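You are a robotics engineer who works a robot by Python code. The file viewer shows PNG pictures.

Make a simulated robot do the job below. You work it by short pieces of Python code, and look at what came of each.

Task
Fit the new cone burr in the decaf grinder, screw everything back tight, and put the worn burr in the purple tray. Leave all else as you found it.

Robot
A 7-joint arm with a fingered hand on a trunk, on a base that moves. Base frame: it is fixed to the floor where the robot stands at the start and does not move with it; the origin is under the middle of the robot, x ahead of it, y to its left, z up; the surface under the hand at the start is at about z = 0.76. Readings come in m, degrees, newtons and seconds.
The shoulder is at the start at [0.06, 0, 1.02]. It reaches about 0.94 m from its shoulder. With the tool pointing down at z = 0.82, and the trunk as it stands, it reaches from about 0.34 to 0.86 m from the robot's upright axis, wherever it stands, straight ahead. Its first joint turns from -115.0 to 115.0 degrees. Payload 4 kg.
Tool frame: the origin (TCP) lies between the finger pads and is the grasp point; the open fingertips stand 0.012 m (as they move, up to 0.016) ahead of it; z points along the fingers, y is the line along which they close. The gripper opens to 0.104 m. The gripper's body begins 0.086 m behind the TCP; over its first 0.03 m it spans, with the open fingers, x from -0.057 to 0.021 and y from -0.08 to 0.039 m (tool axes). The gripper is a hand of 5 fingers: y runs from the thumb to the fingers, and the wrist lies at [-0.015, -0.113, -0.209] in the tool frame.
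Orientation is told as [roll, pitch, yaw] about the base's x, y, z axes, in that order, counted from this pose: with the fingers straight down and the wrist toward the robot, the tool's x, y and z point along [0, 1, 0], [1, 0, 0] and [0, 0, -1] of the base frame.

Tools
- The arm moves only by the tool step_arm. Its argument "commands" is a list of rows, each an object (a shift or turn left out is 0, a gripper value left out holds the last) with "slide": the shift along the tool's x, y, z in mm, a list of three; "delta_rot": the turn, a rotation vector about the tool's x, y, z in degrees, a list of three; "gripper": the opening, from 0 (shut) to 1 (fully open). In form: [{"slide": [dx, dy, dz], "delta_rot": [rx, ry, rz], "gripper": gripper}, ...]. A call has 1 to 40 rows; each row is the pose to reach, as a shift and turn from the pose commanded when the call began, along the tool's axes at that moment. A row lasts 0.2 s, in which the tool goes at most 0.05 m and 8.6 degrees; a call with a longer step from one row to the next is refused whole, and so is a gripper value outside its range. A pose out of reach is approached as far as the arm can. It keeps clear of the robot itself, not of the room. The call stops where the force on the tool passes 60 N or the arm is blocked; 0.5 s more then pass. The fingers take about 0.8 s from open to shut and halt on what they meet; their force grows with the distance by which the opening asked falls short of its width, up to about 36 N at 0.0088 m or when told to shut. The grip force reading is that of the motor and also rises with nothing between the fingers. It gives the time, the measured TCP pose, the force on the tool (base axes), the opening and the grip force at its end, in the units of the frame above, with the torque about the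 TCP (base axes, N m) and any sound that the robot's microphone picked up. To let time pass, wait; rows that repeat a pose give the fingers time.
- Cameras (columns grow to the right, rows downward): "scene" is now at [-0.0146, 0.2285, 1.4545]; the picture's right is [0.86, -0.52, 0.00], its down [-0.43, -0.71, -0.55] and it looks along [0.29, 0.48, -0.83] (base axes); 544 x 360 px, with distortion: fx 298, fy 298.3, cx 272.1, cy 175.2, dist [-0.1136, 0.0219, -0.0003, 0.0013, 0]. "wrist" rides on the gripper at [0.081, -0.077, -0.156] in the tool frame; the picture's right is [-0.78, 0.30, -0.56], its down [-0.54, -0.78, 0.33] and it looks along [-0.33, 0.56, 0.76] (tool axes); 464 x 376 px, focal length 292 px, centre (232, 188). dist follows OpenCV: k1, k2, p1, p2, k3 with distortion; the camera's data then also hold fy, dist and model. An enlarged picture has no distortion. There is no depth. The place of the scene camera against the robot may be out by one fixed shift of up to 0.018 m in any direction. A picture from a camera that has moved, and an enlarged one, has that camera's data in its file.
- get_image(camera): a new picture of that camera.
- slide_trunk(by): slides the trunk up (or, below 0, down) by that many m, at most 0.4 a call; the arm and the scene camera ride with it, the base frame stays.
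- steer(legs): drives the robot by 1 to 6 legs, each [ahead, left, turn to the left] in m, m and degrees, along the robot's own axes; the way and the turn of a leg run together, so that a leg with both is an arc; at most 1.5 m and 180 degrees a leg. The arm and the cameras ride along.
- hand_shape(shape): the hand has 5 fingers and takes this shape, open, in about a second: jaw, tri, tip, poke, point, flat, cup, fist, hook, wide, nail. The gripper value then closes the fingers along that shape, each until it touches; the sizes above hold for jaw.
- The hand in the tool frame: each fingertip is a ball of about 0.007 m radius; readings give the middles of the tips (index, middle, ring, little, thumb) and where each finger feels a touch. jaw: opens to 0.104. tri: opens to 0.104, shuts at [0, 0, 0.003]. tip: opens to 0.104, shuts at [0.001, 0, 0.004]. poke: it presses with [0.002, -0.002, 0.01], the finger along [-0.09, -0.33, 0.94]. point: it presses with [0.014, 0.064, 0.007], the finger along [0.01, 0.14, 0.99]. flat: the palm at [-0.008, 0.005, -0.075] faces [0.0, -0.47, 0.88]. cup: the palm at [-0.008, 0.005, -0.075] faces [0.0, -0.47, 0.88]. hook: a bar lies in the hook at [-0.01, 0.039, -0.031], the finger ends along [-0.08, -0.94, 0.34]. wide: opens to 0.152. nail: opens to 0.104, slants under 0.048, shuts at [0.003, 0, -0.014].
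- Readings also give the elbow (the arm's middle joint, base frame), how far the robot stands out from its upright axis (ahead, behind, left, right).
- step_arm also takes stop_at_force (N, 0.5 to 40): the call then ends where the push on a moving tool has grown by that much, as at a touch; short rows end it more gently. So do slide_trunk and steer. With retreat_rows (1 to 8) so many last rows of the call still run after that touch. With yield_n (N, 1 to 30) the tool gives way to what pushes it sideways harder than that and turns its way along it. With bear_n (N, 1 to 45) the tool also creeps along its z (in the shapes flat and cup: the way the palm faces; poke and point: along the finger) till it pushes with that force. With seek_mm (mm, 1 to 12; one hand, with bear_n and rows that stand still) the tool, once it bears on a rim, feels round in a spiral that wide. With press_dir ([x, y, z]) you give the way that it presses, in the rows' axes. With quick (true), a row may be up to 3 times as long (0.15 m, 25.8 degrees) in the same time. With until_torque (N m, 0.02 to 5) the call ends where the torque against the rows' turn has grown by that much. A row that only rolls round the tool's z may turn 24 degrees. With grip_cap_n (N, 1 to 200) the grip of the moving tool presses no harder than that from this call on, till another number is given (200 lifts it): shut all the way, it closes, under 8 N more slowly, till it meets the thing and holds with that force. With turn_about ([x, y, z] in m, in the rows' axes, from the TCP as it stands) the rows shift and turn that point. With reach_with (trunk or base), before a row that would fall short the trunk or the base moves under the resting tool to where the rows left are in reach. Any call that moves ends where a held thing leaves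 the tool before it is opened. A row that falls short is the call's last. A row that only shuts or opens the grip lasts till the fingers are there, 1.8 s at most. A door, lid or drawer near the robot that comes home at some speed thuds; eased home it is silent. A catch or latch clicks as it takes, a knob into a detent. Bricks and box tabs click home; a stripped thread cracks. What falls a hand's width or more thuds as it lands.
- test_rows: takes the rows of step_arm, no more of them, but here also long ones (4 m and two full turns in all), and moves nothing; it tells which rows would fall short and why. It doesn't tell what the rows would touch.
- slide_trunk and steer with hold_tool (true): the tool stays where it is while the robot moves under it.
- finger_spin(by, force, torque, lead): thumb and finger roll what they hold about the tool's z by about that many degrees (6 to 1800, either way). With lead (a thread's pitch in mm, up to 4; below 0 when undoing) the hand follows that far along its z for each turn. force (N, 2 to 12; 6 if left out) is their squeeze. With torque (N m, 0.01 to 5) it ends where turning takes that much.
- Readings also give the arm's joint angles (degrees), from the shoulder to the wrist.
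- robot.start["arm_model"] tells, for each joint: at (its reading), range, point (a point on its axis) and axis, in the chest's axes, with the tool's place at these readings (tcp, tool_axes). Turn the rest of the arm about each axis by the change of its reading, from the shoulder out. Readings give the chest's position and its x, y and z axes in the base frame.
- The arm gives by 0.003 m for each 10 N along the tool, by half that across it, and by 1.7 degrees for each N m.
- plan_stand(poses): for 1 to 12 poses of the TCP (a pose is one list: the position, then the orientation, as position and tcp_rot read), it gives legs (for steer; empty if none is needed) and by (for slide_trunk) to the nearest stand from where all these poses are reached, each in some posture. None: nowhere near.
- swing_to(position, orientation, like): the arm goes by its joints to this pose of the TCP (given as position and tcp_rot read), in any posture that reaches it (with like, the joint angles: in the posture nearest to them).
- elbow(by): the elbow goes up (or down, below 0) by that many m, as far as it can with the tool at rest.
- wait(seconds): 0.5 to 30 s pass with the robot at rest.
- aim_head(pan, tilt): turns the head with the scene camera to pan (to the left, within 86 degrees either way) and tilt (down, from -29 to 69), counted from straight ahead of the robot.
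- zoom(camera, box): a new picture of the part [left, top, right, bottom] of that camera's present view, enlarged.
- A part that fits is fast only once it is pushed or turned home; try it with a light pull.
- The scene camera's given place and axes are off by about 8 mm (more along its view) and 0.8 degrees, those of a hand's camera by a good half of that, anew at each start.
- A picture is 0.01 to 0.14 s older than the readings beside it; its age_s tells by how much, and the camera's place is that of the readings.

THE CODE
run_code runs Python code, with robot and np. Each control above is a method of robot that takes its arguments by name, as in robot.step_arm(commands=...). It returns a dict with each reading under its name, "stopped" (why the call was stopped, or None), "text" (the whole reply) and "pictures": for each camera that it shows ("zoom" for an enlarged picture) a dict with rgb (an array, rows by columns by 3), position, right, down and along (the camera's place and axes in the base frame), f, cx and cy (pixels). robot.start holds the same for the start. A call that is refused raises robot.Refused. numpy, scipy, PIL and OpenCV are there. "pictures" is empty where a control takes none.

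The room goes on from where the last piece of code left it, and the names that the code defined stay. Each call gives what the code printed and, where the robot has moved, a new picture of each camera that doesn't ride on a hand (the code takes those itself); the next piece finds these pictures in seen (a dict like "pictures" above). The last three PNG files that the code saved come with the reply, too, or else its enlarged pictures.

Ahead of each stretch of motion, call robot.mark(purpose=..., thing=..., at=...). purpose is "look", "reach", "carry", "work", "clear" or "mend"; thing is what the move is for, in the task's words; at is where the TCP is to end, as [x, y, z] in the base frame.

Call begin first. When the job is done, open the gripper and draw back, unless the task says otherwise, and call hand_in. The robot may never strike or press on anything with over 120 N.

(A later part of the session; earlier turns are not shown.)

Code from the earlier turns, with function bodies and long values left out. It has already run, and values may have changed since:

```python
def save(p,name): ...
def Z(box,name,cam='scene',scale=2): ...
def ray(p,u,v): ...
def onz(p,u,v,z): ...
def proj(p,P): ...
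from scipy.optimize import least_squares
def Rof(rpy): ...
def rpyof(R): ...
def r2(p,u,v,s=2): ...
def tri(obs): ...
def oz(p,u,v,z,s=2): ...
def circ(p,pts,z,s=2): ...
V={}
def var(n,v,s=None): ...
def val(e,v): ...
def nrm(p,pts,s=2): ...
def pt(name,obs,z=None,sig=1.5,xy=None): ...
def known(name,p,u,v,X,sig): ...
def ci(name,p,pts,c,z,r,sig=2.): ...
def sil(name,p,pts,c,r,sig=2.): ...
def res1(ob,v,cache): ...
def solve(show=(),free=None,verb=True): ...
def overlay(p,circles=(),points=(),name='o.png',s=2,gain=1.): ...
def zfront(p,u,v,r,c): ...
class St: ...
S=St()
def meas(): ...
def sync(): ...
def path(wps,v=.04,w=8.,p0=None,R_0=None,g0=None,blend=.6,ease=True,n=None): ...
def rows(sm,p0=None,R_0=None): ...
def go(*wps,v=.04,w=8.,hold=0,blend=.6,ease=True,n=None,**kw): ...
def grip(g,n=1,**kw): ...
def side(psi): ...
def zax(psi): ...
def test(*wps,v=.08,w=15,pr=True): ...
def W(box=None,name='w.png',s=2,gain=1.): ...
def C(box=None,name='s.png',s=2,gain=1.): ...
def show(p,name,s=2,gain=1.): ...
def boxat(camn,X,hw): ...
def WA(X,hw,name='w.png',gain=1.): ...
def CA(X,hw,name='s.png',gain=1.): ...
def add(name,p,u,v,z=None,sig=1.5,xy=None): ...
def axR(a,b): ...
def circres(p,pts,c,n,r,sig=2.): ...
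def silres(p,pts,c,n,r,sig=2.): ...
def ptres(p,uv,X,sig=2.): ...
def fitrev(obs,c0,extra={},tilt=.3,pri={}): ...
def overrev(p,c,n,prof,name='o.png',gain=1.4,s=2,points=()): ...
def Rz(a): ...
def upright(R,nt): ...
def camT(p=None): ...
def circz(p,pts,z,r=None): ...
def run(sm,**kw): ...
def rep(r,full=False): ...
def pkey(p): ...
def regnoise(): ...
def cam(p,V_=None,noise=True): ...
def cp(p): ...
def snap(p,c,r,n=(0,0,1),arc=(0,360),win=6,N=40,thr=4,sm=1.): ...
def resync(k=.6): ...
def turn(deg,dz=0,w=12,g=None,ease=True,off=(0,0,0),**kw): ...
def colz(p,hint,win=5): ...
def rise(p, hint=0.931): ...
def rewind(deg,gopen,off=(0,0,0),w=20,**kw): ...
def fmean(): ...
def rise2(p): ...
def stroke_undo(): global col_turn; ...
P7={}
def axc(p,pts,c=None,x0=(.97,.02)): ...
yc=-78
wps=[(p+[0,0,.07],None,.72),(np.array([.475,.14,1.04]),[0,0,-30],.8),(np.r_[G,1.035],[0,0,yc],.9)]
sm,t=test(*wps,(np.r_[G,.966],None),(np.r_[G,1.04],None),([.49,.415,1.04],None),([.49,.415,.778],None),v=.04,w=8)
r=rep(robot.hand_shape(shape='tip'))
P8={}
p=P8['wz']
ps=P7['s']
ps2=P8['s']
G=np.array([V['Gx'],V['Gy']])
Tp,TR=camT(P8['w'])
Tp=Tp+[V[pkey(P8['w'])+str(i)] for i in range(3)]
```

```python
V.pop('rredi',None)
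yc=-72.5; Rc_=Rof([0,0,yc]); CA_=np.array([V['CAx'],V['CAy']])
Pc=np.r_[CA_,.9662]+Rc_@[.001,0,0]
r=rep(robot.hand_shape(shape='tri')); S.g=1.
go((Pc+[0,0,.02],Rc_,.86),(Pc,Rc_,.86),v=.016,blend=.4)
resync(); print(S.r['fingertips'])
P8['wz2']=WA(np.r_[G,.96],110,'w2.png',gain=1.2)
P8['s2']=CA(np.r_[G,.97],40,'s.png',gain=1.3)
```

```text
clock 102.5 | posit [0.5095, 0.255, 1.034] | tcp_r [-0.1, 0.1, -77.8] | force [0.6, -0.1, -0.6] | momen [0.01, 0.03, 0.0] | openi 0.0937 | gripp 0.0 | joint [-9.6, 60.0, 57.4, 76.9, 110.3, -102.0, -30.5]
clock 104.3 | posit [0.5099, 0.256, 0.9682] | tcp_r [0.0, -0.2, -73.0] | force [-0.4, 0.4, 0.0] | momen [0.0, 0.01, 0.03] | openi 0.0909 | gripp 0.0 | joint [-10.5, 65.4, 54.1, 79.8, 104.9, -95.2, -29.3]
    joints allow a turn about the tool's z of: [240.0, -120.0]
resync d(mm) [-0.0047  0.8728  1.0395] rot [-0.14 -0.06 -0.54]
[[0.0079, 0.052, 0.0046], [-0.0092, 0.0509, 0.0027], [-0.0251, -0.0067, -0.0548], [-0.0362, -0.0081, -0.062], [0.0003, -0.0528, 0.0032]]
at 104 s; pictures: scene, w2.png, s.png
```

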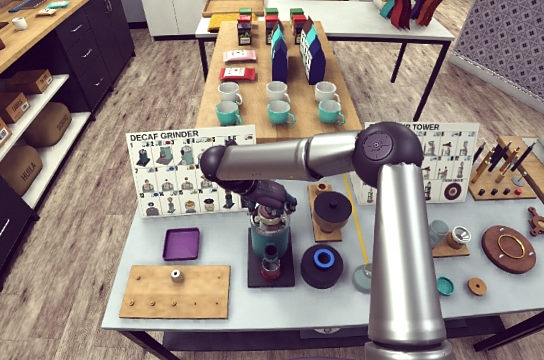

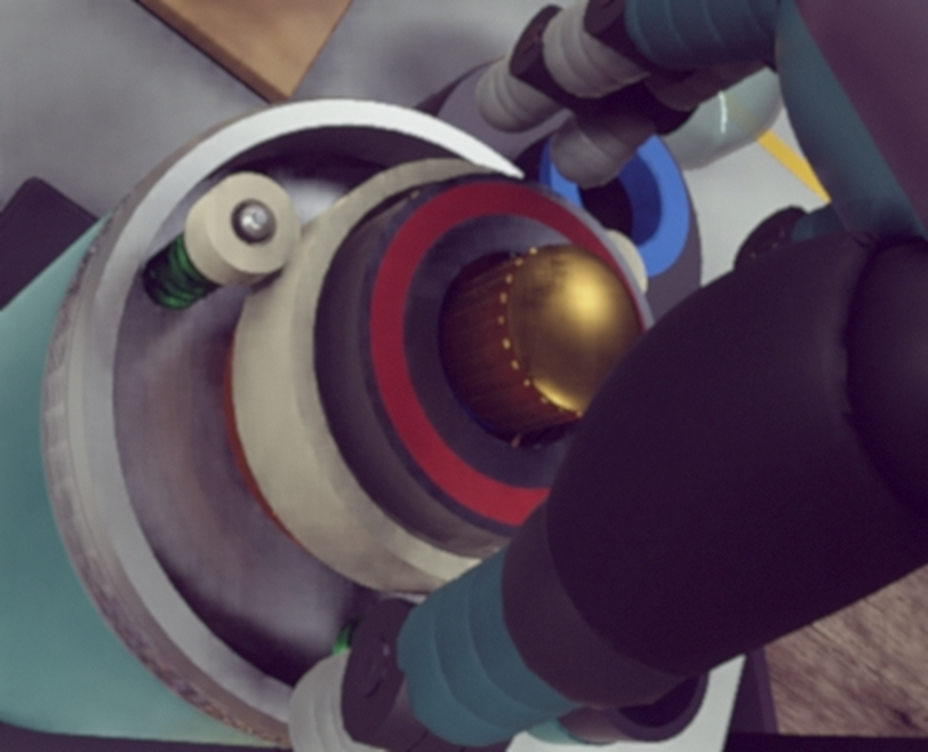

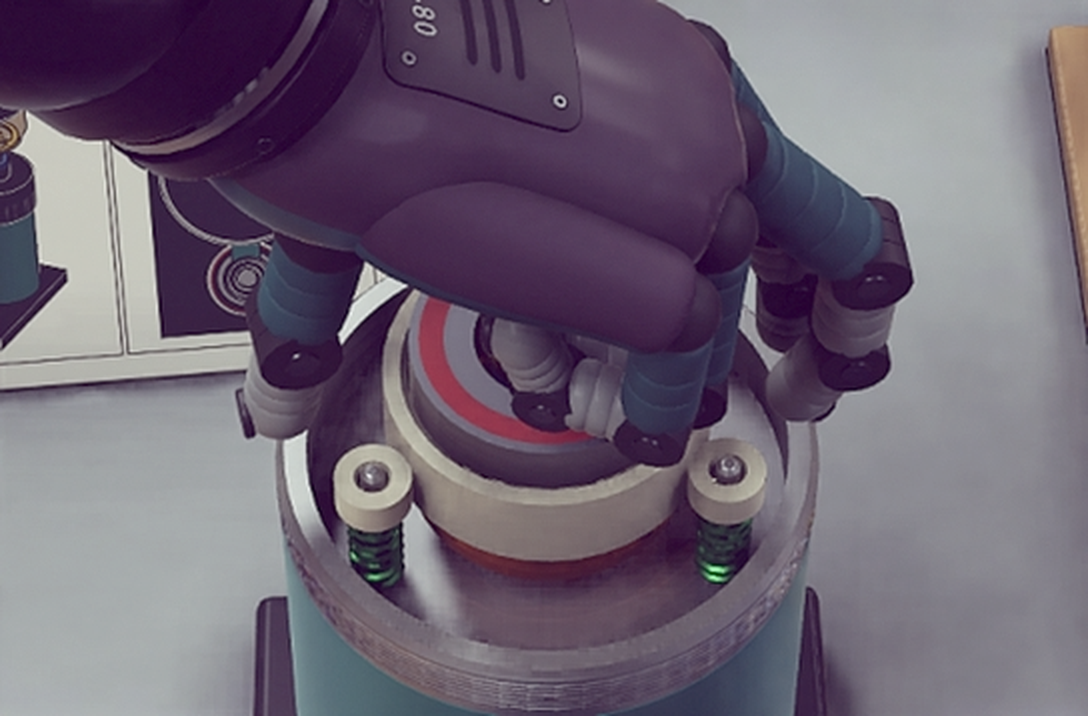

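```python
def trueT(p,obs,show=True):
    """obs: (pts,center,r,sig) of fixed horizontal circles, or ((u,v),X,None,sig): TCP as the wrist picture implies"""
    q=dict(p); q.pop('_Rc',None); q['nonoise']=True; base=np.array(p['position'])
    def f(x):
        q['position']=base+x; out=[x/.0012]
        for pts,c,r,sg in obs: out.append(ptres(q,pts,np.array(c),sg) if r is None else circres(q,pts,np.array(c),np.array([0,0,1.]),r,sg))
        return np.concatenate(out)
    s=least_squares(f,np.zeros(3),x_scale=.001,loss='soft_l1'); T,R=camT(p)
    if show: print('true TCP',T+s.x,'corr',s.x*1000,'rms',np.sqrt(np.mean(s.fun**2)).round(2))
    return T+s.x,R
p=P8['wz2']; RB=(V['RBx'],V['RBy'],V['zred'])
PO=[np.array([V[k+'x'],V[k+'y'],V['zpost']]) for k in('po1','po2','po3')]
T,R=trueT(p,[(snap(p,RB,V['rred'],arc=(-70,100),win=5,N=20),RB,V['rred'],3),([(113,400),(150,250),(240,155),(340,127),(160,560),(250,660)],(*G,V['zrim']),V['rrimi'],4),((256,219),PO[0],None,3)])
print('want',Pc,'cmd',S.p)
d=Pc-T; print(d*1000)
```

```text
true TCP [0.5092 0.2562 0.9686] corr [-0.6645  1.2537  2.2906] rms 0.72
want [0.5099 0.2546 0.9662] cmd [0.5099 0.2551 0.9668]
[ 0.6687 -1.6047 -2.3695]
at 104 s; pictures: none, as the robot has not moved
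```

```python
S.p=T.copy()
go((Pc,None,.80),n=1)
r=grip(0,grip_cap_n=24); print(r['fingertips'])
P8['wz3']=WA(np.r_[G,.96],110,'w2.png',gain=1.2)
P8['s3']=CA(np.r_[G,.97],40,'s.png',gain=1.3)
```

```text
clock 105.1 | posit [0.5098, 0.2529, 0.9644] | tcp_r [0.0, -0.2, -73.0] | force [-0.2, 0.3, 0.0] | momen [0.03, -0.02, 0.0] | openi 0.0837 | gripp 0.1 | joint [-10.3, 65.5, 54.0, 80.2, 104.7, -94.9, -29.2]
    joints allow a turn about the tool's z of: [240.0, -120.0]
clock 106.9 | posit [0.5094, 0.2531, 0.9645] | tcp_r [-0.1, -0.2, -73.0] | force [-2.1, 0.0, 0.3] | momen [-0.06, 0.0, -0.04] | openi 0.0499 | gripp 23.8 | joint [-10.4, 65.6, 54.0, 80.1, 104.8, -95.0, -29.1]
    mean force: [-0.39, 0.0, 0.01]
    touch: [[0.0094, 0.0304, 0.0043], [-0.0057, 0.031, 0.0088], -, -, [-0.0007, -0.0336, 0.0032]]
    joints allow a turn about the tool's z of: [240.0, -120.0]
[[0.009, 0.0318, 0.0038], [-0.0094, 0.0322, 0.0038], [-0.0244, -0.0069, -0.0613], [-0.0364, -0.007, -0.0668], [-0.0016, -0.0352, 0.0031]]
at 107 s; pictures: scene, w2.png, s.png
```

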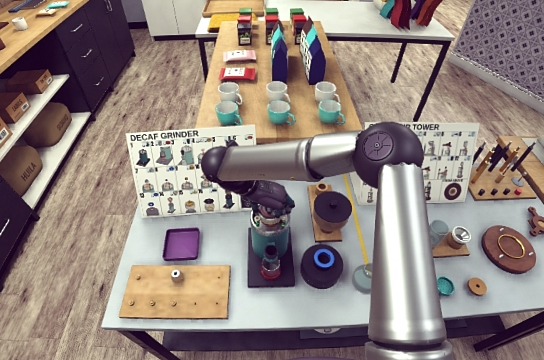

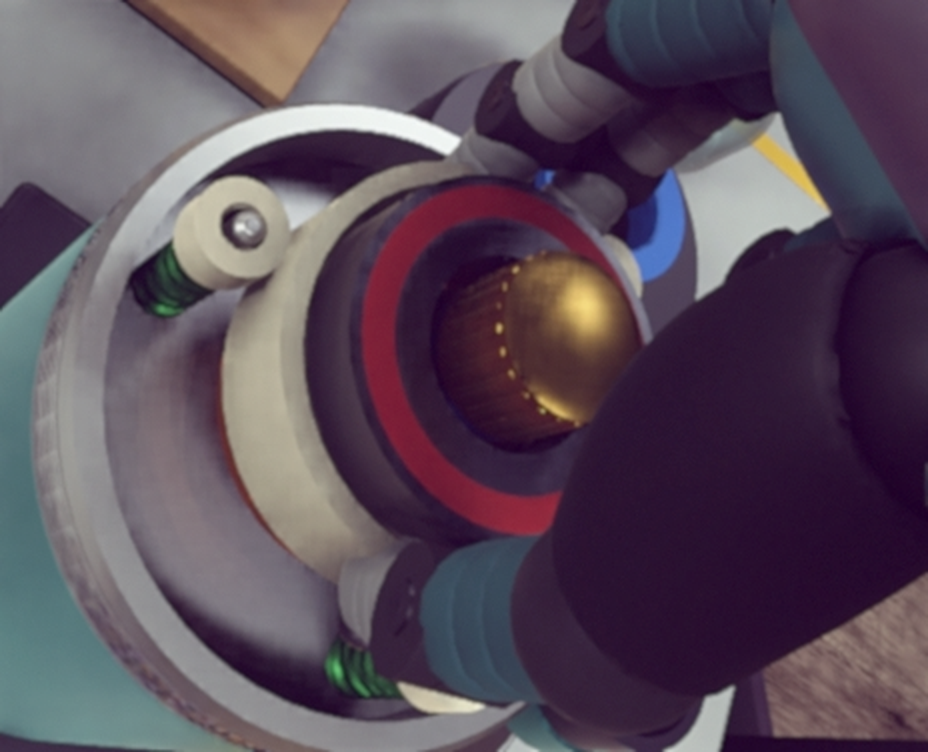

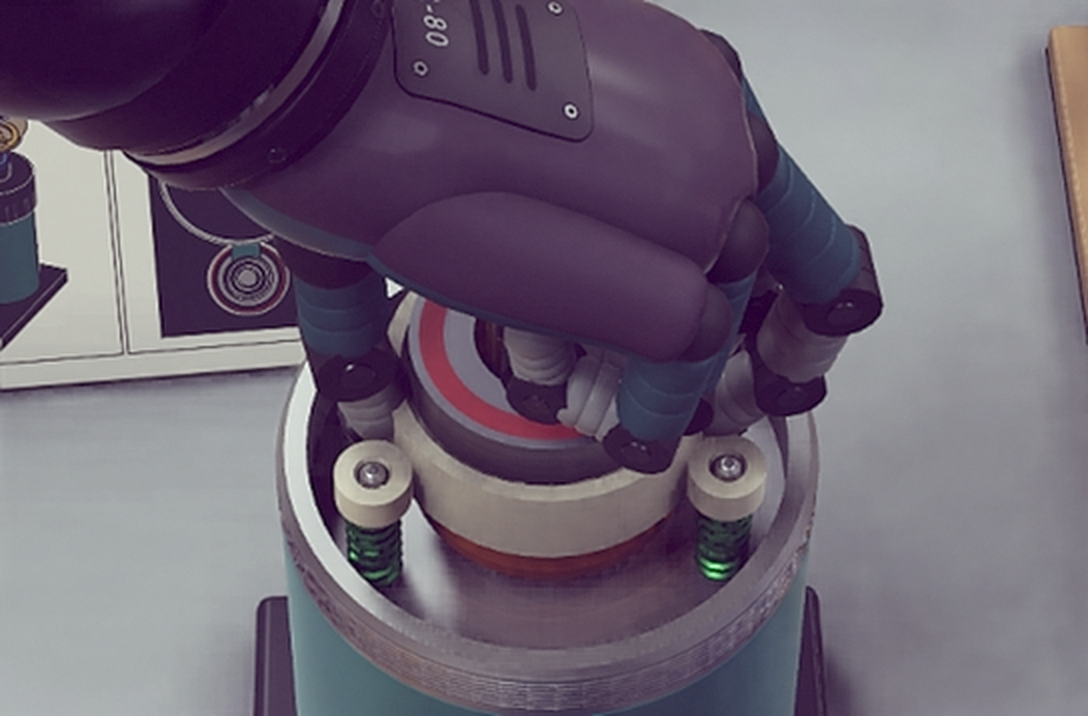

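```python
CAR0=dict(p=S.p.copy(),R=S.R.copy(),r=S.log[-1],camT=camT(),w=P8['wz3'],s=P8['s3'])
robot.mark(purpose='carry',thing='burr carrier with ring burr',at=[.49,.415,.778])
r=go((S.p+[0,0,.056],None),v=.005,ease=False,stop_at_force=9); print(r['fingertips'])
P8['wz4']=W(boxat('w',np.r_[G,.99],130),'w2.png',gain=1.2)
P8['s4']=CA(np.r_[G,.99],40,'s.png',gain=1.3)
```

```text
clock 109.8 | posit [0.5104, 0.2521, 1.02] | tcp_r [0.2, 0.2, -72.5] | force [-0.4, -0.3, -3.9] | momen [0.0, -0.01, 0.0] | openi 0.0475 | gripp 23.9 | joint [-8.8, 59.9, 56.7, 80.3, 107.6, -98.2, -32.5]
    touch: [[0.0098, 0.0322, 0.0039], [-0.0067, 0.0315, 0.0085], -, -, [-0.0009, -0.034, 0.0034]]
    joints allow a turn about the tool's z of: [240.0, -130.0]
[[0.0095, 0.0329, 0.0038], [-0.0092, 0.0334, 0.004], [-0.026, -0.0052, -0.0651], [-0.0354, -0.0051, -0.0716], [-0.0016, -0.0352, 0.0031]]
at 110 s; pictures: scene, w2.png, s.png
```

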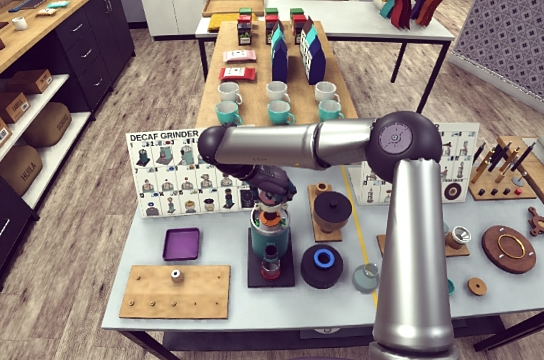

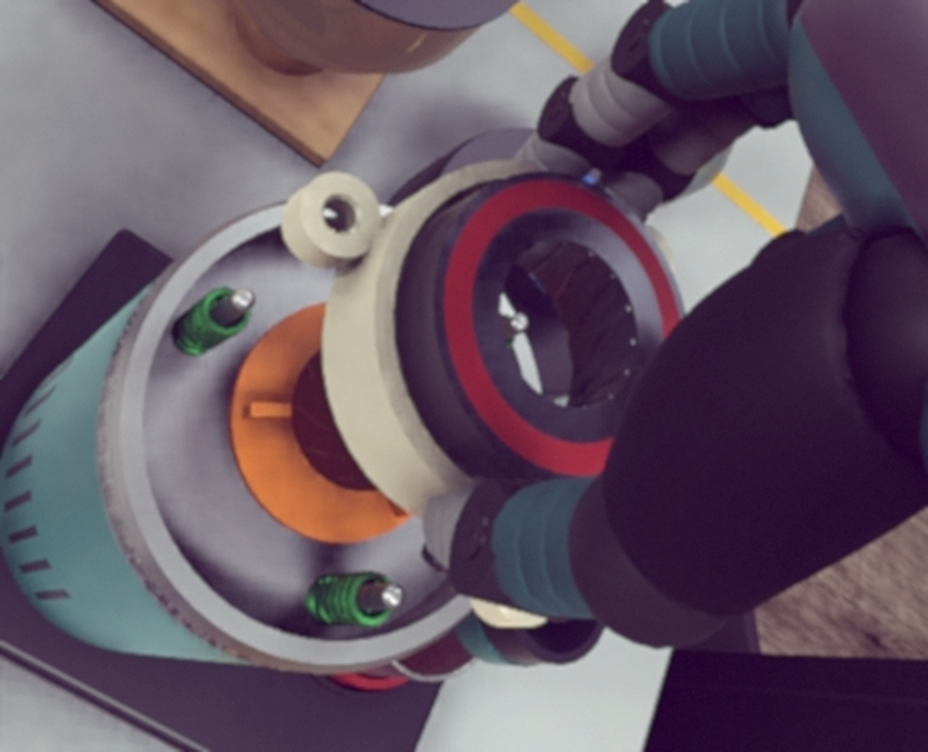

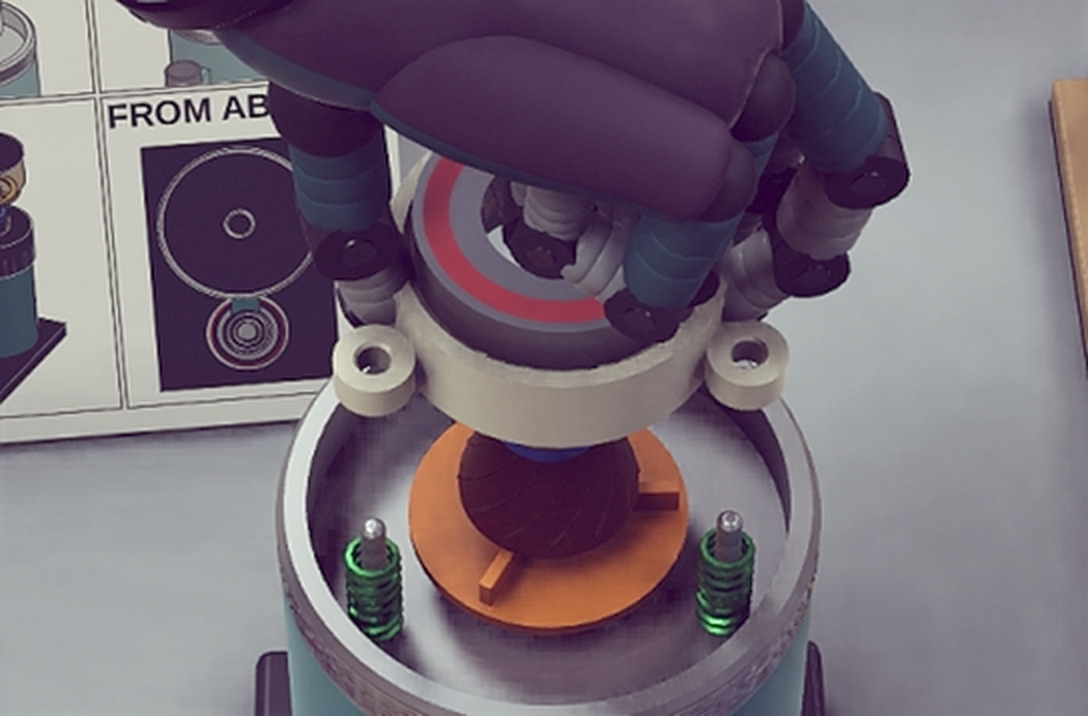

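```python
def fitcar(obs,c0,yaw0=12.3):
    """carrier frame: origin on the axis at the wall's top. obs: ('c',p,pts,h,r,sig) or ('e',p,uv,k,sig)"""
    def f(x):
        R=axR(*x[3:5])@Rz(np.degrees(x[5])); c=x[:3]; n=R[:,2]; out=[]
        for o in obs:
            if o[0]=='c': out.append(circres(o[1],o[2],c+o[3]*n,n,o[4],o[5]))
            else: out.append(ptres(o[1],o[2],c+R@Rz(120*o[3])@[.0410,0,EARH],o[4]))
        return np.concatenate(out)
    s=least_squares(f,np.r_[c0,0,0,np.radians(yaw0)],x_scale=[.001]*3+[.02]*3,loss='soft_l1',f_scale=2); x=s.x; R=axR(*x[3:5])@Rz(np.degrees(x[5]))
    print('c',x[:3],'n',R[:,2],'tilt',np.degrees(np.arccos(R[2,2])).round(2),'yaw',np.degrees(x[5]).round(2),'rms',np.sqrt(np.mean(s.fun**2)).round(2))
    return x[:3],R
EARH=-.0072; REDH=V['zred']-V['zcar']
print('before grip')
_=fitcar([('c',P8['wz'],snap(P8['wz'],RB,V['rred'],win=4,N=24),REDH,V['rred'],3),('e',P8['wz'],(241,258),0,3),('e',P8['wz'],(478,644),1,3),('e',P8['s'],(419,549),1,2),('e',P8['s'],(678,546),2,2)],np.r_[G,.9666])
pw,ps=P8['wz4'],P8['s4']
cc,CR=fitcar([('c',pw,[(445,295),(470,215),(550,180),(630,215),(470,400),(520,455),(580,477)],REDH,V['rred'],3),('c',ps,[(423,205),(450,275),(520,318),(580,322)],REDH,V['rred'],3),('e',pw,(339,212),0,3),('e',ps,(371,359),1,2),('e',ps,(749,354),2,2)],np.r_[G,1.022])
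Tp,TR=camT(pw); print(TR.T@(cc-Tp),TR.T@CR[:,2])
```

```text
before grip
c [0.5087 0.2544 0.967 ] n [0.0135 0.0084 0.9999] tilt 0.91 yaw 11.69 rms 0.67
c [0.5118 0.2534 1.0201] n [-0.0143 -0.0272  0.9995] tilt 1.76 yaw 12.63 rms 0.59
[ 0.0013 -0.0005 -0.0021] [-0.0162  0.0194 -0.9997]
at 110 s; pictures: none, as the robot has not moved
```

```python
car_n=TR.T@CR[:,2]; Rk=upright(S.R,car_n); KS=np.array([.49,.415]); p=S.p.copy()
r=go((np.r_[G+[0,.02],p[2]+.012],None),(np.r_[KS,p[2]+.005],Rk),(np.r_[KS,.790],Rk),v=.03,blend=.6)
assert not r['stopped'] and 'out of reach' not in r['text']
r=go((np.r_[KS,.770],None),v=.003,ease=False,stop_at_force=4); print(r['fingertips'],r['elbow'])
P9={}
P9['w']=W(boxat('w',np.r_[KS,.78],130),'w2.png',gain=1.2)
P9['s']=CA(np.r_[G,.965],30,'s.png',gain=1.3)
```

```text
clock 113.3 | posit [0.4913, 0.4131, 0.7882] | tcp_r [-0.6, -1.0, -72.8] | force [-0.3, -0.3, -3.9] | momen [0.01, 0.01, 0.03] | openi 0.0473 | gripp 23.9 | joint [-42.0, 94.9, 43.5, 32.5, 106.1, -93.1, -35.6]
    touch: [[0.0087, 0.0323, 0.0041], [-0.006, 0.0309, 0.0088], -, -, [-0.0004, -0.0329, 0.0023]]
    joints allow a turn about the tool's z of: [10.0, -230.0]
clock 115.0 | posit [0.4913, 0.4134, 0.7767] | tcp_r [-0.7, -1.0, -72.8] | force [0.9, 0.2, -1.3] | momen [0.01, 0.01, 0.03] | openi 0.0468 | gripp 23.6 | joint [-42.7, 96.6, 43.5, 30.2, 105.9, -92.7, -36.3]
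    touch: [[0.009, 0.0311, 0.0035], [-0.007, 0.0315, 0.0088], -, -, [-0.0016, -0.0341, 0.0025]]
    joints allow a turn about the tool's z of: [10.0, -230.0]
    stopped in row 6: the force on the tool changed by as much as was asked; the commanded pose now lies on the row's line, as far along as the tool got
[[0.0093, 0.032, 0.0038], [-0.0085, 0.0312, 0.004], [-0.026, -0.0052, -0.0651], [-0.0354, -0.0051, -0.0716], [-0.0015, -0.035, 0.0026]] [0.313, 0.2369, 1.1496]
at 115 s; pictures: scene, w2.png, s.png
```

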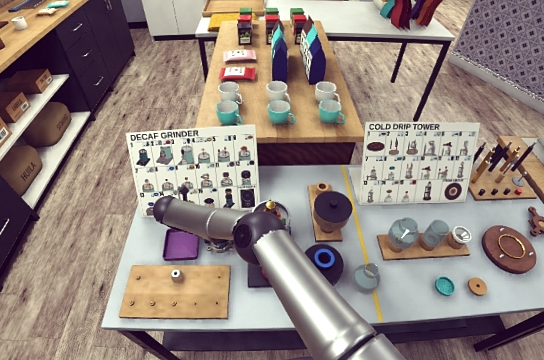

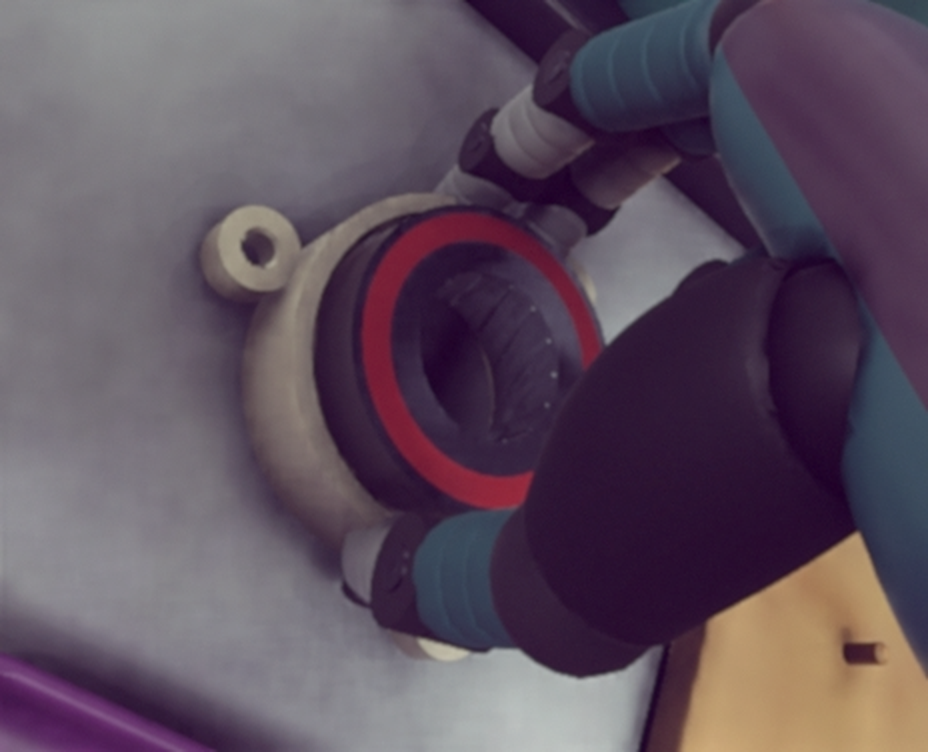

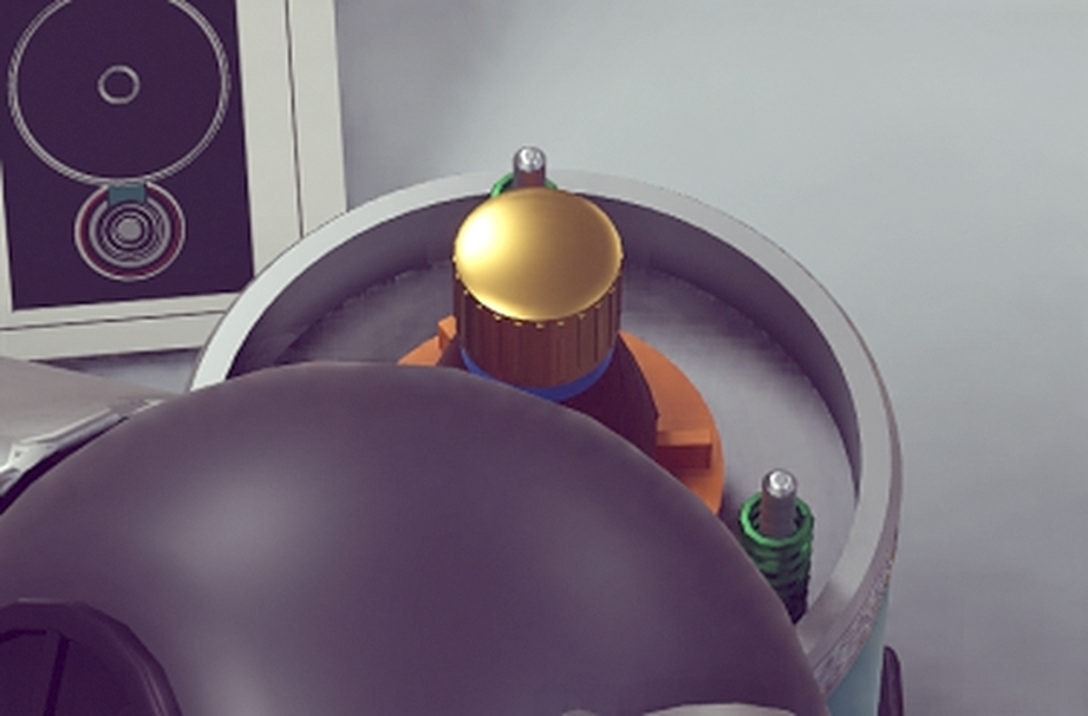

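```python
CAR1=dict(p=S.p.copy(),R=S.R.copy(),r=S.log[-1],camT=camT(),w=P9['w'])
p=S.p.copy(); yn=-60; Rn=Rof([0,0,yn])
robot.mark(purpose='clear',thing='burr carrier with ring burr',at=list(p+[0,0,.06]))
grip(.86)
P9['w2']=W(boxat('w',np.r_[KS,.78],130),'w3.png',gain=1.2); CAR1['w_open']=P9['w2']
robot.mark(purpose='reach',thing='burr nut',at=list(np.r_[G,.986]))
r=go((p+[0,0,.12],None,.86),(np.r_[KS-[0,.02],1.02],Rn,.8),(np.r_[G,1.035],Rn,.8),v=.036,blend=.6)
r=rep(robot.hand_shape(shape='tip')); S.g=1.; resync()
P9['w3']=WA(np.r_[G,.965],70,'w2.png',gain=1.3)
P9['s2']=CA(np.r_[G,.965],30,'s.png',gain=1.3)
```

```text
clock 116.5 | posit [0.4909, 0.4154, 0.7772] | tcp_r [-0.6, -1.0, -72.8] | force [-0.2, 0.0, 0.8] | momen [-0.01, 0.0, -0.02] | openi 0.088 | gripp 0.0 | joint [-43.0, 96.8, 43.6, 29.7, 105.9, -92.8, -36.5]
    mean force: [-0.21, 0.04, -0.17]
    joints allow a turn about the tool's z of: [10.0, -230.0]
clock 119.5 | posit [0.509, 0.2517, 1.0352] | tcp_r [0.1, 0.2, -59.9] | force [0.1, 0.4, 0.9] | momen [-0.04, -0.04, 0.01] | openi 0.0827 | gripp 0.0 | joint [-8.7, 52.9, 53.1, 86.3, 107.9, -90.0, -42.4]
    joints allow a turn about the tool's z of: [250.0, -120.0]
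clock 120.4 | posit [0.5093, 0.2516, 1.0353] | tcp_r [0.1, 0.2, -59.9] | force [-0.4, 0.0, -0.6] | momen [-0.03, 0.02, 0.01] | openi 0.0961 | gripp 0.1 | joint [-8.8, 52.9, 53.0, 86.2, 107.9, -90.1, -42.5]
resync d(mm) [ 0.3816 -2.0327 -0.1451] rot [0.22 0.04 0.03]
at 120 s; pictures: scene, w3.png, w2.png, s.png
```

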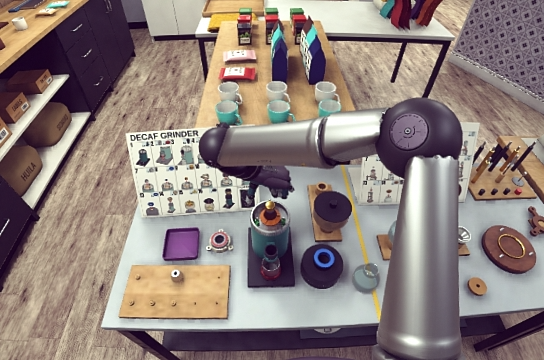

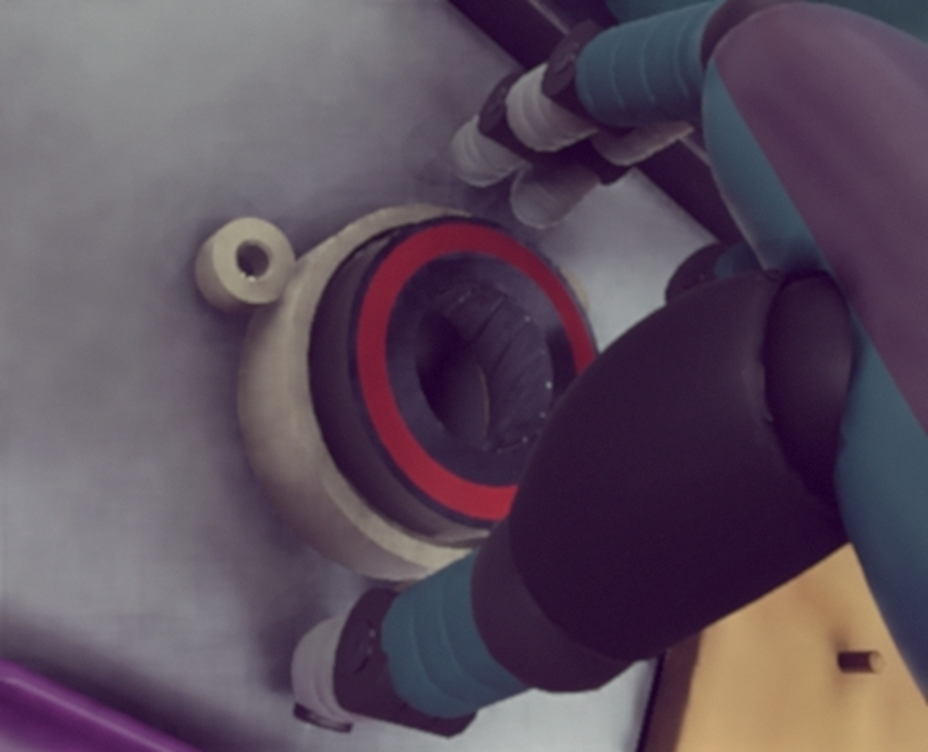

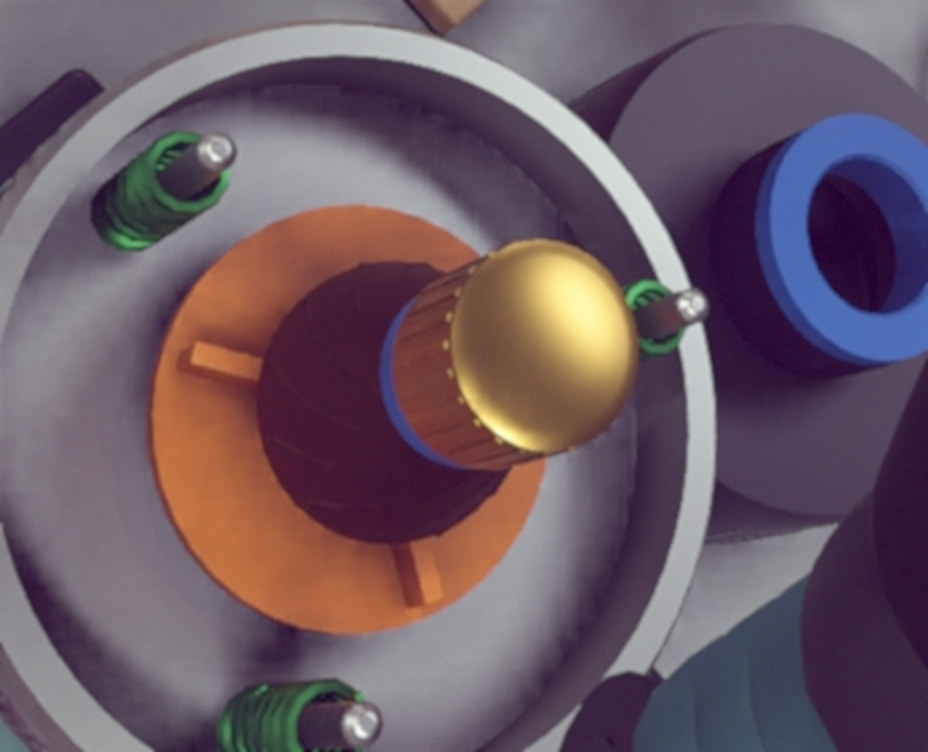

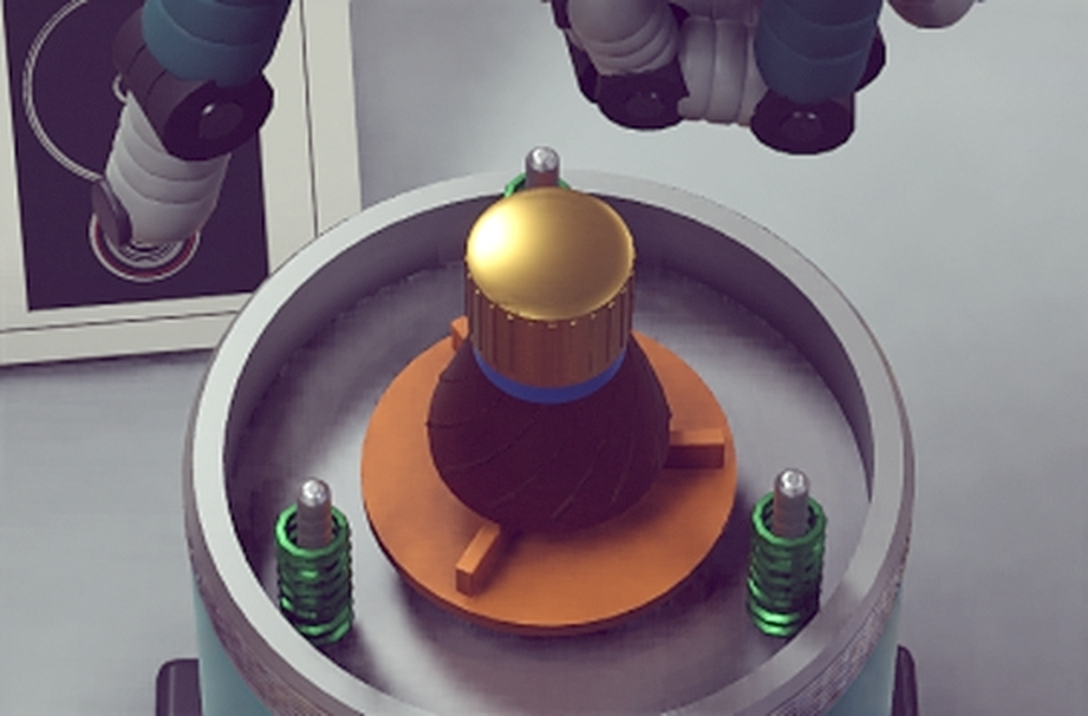

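```python
pw,ps=P9['w3'],P9['s2']
for n,v in dict(znb=.971,zwb=.967,rw=.012,zcone=.942,rcone=.019,zimp=.932,rimp=.03).items(): var(n,v)
ci('nut',pw,[(452,345),(542,240),(638,345),(548,453)],'G','znut','rnut',3)
ci('nut',ps,[(466,254),(635,254),(550,188),(550,320)],'G','znut','rnut',2)
ci('nb',ps,[(550,388),(500,376),(600,376)],'G','znb','rnut',3); ci('nb',pw,[(392,370),(410,425),(450,460),(405,315)],'G','znb','rnut',3)
ci('wb',ps,[(550,403),(500,389),(600,389),(479,366),(622,366)],'G','zwb','rw',2); ci('wb',pw,[(380,375),(398,427),(440,463),(395,320)],'G','zwb','rw',3)
ci('cone',ps,[(429,430),(550,533),(668,435),(470,508),(630,508)],'G','zcone','rcone',3); ci('cone',pw,[(258,400),(300,300),(395,262),(300,500),(400,544),(480,505)],'G','zcone','rcone',4)
ci('imp',ps,[(362,470),(550,625),(736,470),(420,580),(680,580)],'G','zimp','rimp',3); ci('imp',pw,[(155,420),(220,260),(350,205),(220,570),(360,634),(520,540)],'G','zimp','rimp',4)
for k,a,b in [('po1',(218,151),(543,158)),('po2',(363,722),(314,491)),('po3',(691,305),(793,482))]:
    add(k,pw,*a,'zpost',3); add(k,ps,*b,'zpost',3)
regnoise(); sd=solve(show=('z','r','G','po')); G=np.array([V['Gx'],V['Gy']])
T=camT(pw)[0]+[V[pkey(pw)+str(i)] for i in range(3)]; print(T,S.p,S.r['position'],S.r['fingertips'])
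```

```text
cost 85.9 bad [('fl', 's', 2.1), ('rim', 's', 2.3)]
zb=0.7713(3.2)  zt=0.7600(2.0)  zbase=0.7766(1.8)  zpeg=0.7817(3.7)  zpin=0.7779(3.9)  Gx=0.5090(0.7)  Gy=0.2545(0.8)  zcb=0.9294(1.0)  rcb=0.0624(0.5)  zct=0.9815(0.8)  rct=0.0593(0.3)  zlid=1.1115(0.8)  rlid=0.0588(0.3)  rbody=0.0554(0.3)  zcup=0.8378(2.9)  rcup=0.0246(0.3)  zknob=1.1302(0.9)  zseal=1.0052(1.1)  rseal=0.0291(0.2)  rhop=0.0569(0.3)  ringx=0.6142(2.2)  ringy=0.0787(0.8)  zring=0.7880(2.4)  rringo=0.0261(0.3)  rringi=0.0187(0.3)  zst=1.0079(0.8)  rsi=0.0191(0.2)  zneck=0.9828(1.1)  rneck=0.0290(0.3)  zred=0.9778(1.0)  rred=0.0264(0.2)  zrim=0.9402(1.3)  rrimi=0.0500(0.3)  znut=0.9900(0.9)  rnut=0.0123(0.1)  zcar=0.9663(1.2)  rcar=0.0334(0.2)  zpost=0.9596(1.0)  po1x=0.5493(0.8)  po1y=0.2631(0.9)  po2x=0.4817(0.8)  po2y=0.2849(0.9)  po3x=0.4968(0.7)  po3y=0.2155(0.8)  znb=0.9734(1.0)  zwb=0.9689(1.3)  rw=0.0118(0.4)  zcone=0.9449(1.2)  rcone=0.0185(0.2)  zimp=0.9360(1.2)  rimp=0.0289(0.2)
[0.509  0.2525 1.0347] [0.5091 0.2532 1.0349] [0.5093, 0.2516, 1.0353] [[0.0, 0.0556, 0.0036], [-0.0091, -0.0047, -0.045], [-0.0248, -0.0071, -0.0564], [-0.0356, -0.0084, -0.062], [0.0003, -0.06, 0.001]]
at 120 s; pictures: none, as the robot has not moved
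```

```python
S.p=T.copy()
Pn=np.r_[G,.9865]-Rn@[.0005,0,0]
go((Pn+[0,0,.015],Rn,.5),(Pn,Rn,.42),v=.014,blend=.4)
pw=WA(np.r_[G,.97],70,'w3.png',gain=1.3); P9['w4']=pw
NUT=(*G,V['znut']); PO=[np.array([V[k+'x'],V[k+'y'],V['zpost']]) for k in('po1','po2','po3')]
def fixobs(pw,which=('imp','rim')):
    o=[]
    if 'imp' in which:
        a=snap(pw,(*G,V['zimp']),V['rimp'],arc=(np.degrees(np.arctan2(*(np.array(pw['position'])[:2]-G)[::-1]))+np.array([-70,70])),win=7,N=16); o.append((a,(*G,V['zimp']),V['rimp'],4))
    if 'nut' in which:
        a=snap(pw,NUT,V['rnut'],win=6,N=20); o.append((a,NUT,V['rnut'],5))
    if 'cone' in which:
        a=snap(pw,(*G,V['zcone']),V['rcone'],arc=(np.degrees(np.arctan2(*(np.array(pw['position'])[:2]-G)[::-1]))+np.array([-80,80])),win=7,N=16); o.append((a,(*G,V['zcone']),V['rcone'],4))
    return o
T,R=trueT(pw,fixobs(pw,('imp','nut','cone'))); print(Pn,S.r['fingertips'])
overlay(pw,[(*NUT,V['rnut']),(*G,V['zimp'],V['rimp'])],PO,name='o1.png',gain=1.3)
```

```text
clock 122.0 | posit [0.5102, 0.253, 0.9874] | tcp_r [0.0, 0.2, -59.9] | force [-0.5, 0.9, -0.2] | momen [0.05, 0.0, -0.04] | openi 0.0446 | gripp 0.0 | joint [-10.3, 57.7, 50.3, 86.8, 105.0, -86.8, -38.7]
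    joints allow a turn about the tool's z of: [250.0, -100.0]
true TCP [0.5088 0.2528 0.9855] corr [-1.4333  0.0771 -0.8867] rms 0.69
[0.5086 0.2543 0.9865] [[0.0005, 0.028, 0.0036], [-0.0096, -0.0044, -0.0465], [-0.0251, -0.0075, -0.0544], [-0.0363, -0.0073, -0.0612], [0.0002, -0.032, 0.0027]]
at 122 s; pictures: scene, w3.png, o1.png
```

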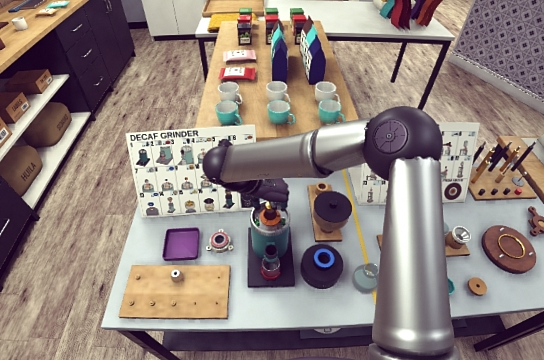

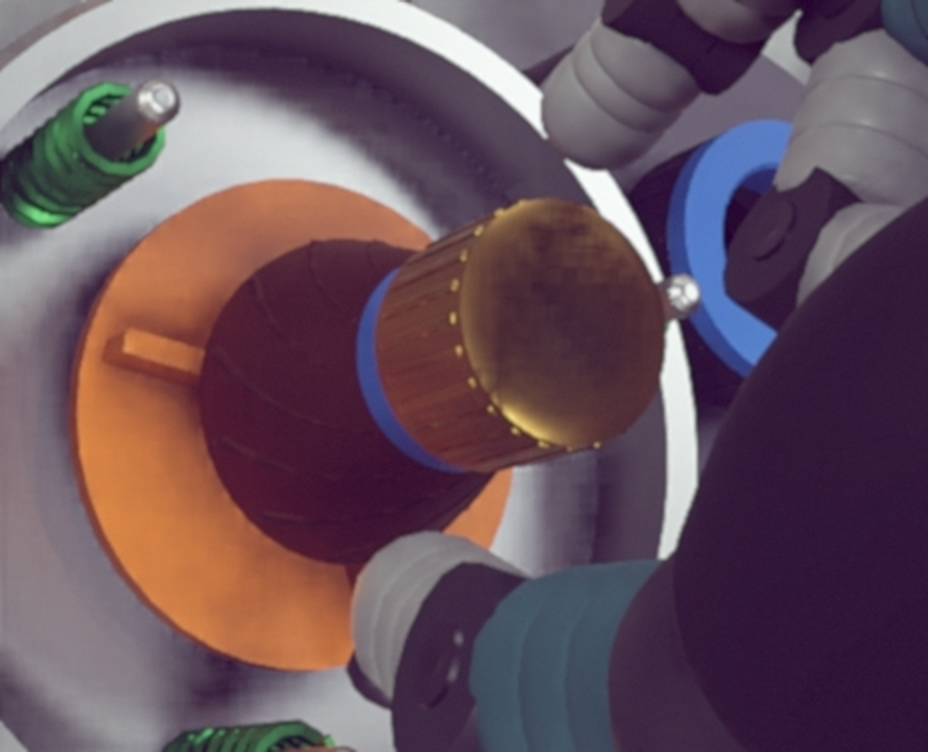

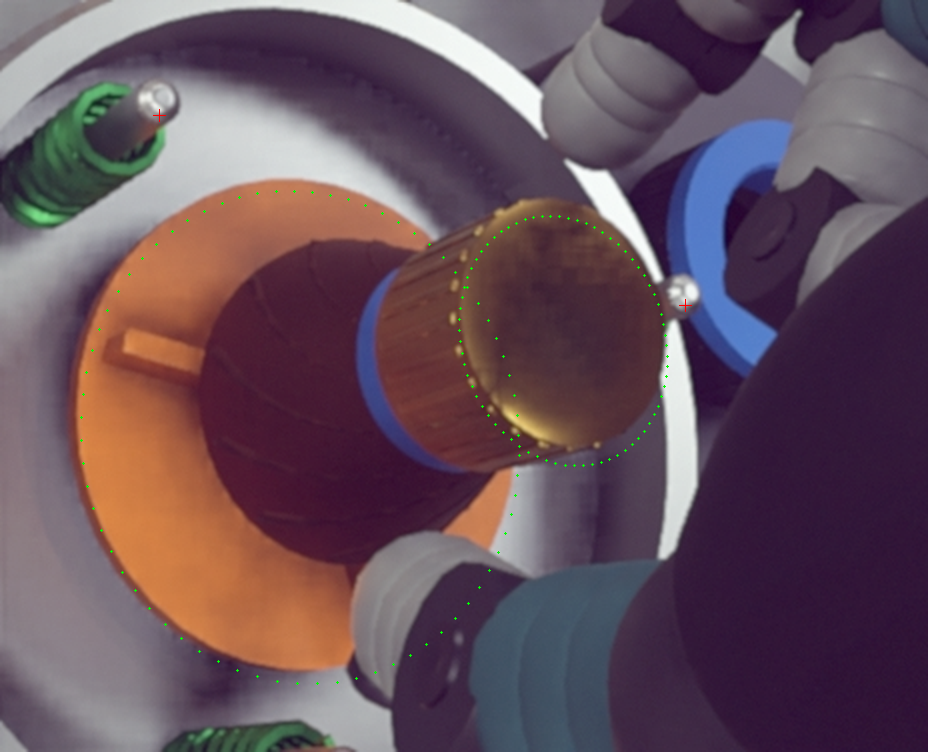

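```python
r=run([(S.p+[0,.001,.0005],S.R,0.)],grip_cap_n=30); print(r['fingertips'])
P9['w5']=WA(np.r_[G,.97],70,'w3.png',gain=1.3)
robot.mark(purpose='work',thing='burr nut',at=list(S.p))
r=turn(24,w=3,ease=False,until_torque=.6); print(r['fingertips'],S.turned)
P9['w6']=WA(np.r_[G,.97],70,'w2.png',gain=1.3)
P9['s6']=CA(np.r_[G,.965],30,'s.png',gain=1.3)
```

```text
clock 122.8 | posit [0.5083, 0.255, 0.9877] | tcp_r [0.0, 0.2, -59.9] | force [-0.2, 0.2, -0.1] | momen [0.04, 0.03, 0.01] | openi 0.0301 | gripp 0.1 | joint [-10.5, 57.8, 50.3, 86.4, 105.1, -87.0, -38.8]
    joints allow a turn about the tool's z of: [250.0, -100.0]
[[-0.0004, 0.021, 0.005], [-0.0096, -0.0044, -0.0465], [-0.0251, -0.0075, -0.0544], [-0.0363, -0.0073, -0.0612], [0.0004, -0.0218, 0.0025]]
clock 124.9 | posit [0.508, 0.2532, 0.9864] | tcp_r [0.0, -0.1, -36.2] | force [-5.2, -4.1, 0.5] | momen [-0.06, -0.02, -0.24] | openi 0.0156 | gripp 30.3 | joint [-5.6, 53.7, 51.8, 97.3, 94.5, -75.0, -51.4]
    touch: [[0.0016, 0.0124, 0.0044], -, -, -, [0.0036, -0.0109, 0.0022]]
    joints allow a turn about the tool's z of: [280.0, -80.0]
[[0.0008, 0.0161, 0.0035], [-0.0075, -0.0028, -0.0582], [-0.0251, -0.0052, -0.0645], [-0.0375, -0.0062, -0.0704], [0.0058, -0.0138, 0.0024]] 24
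at 125 s; pictures: scene, w3.png, w2.png, s.png
```

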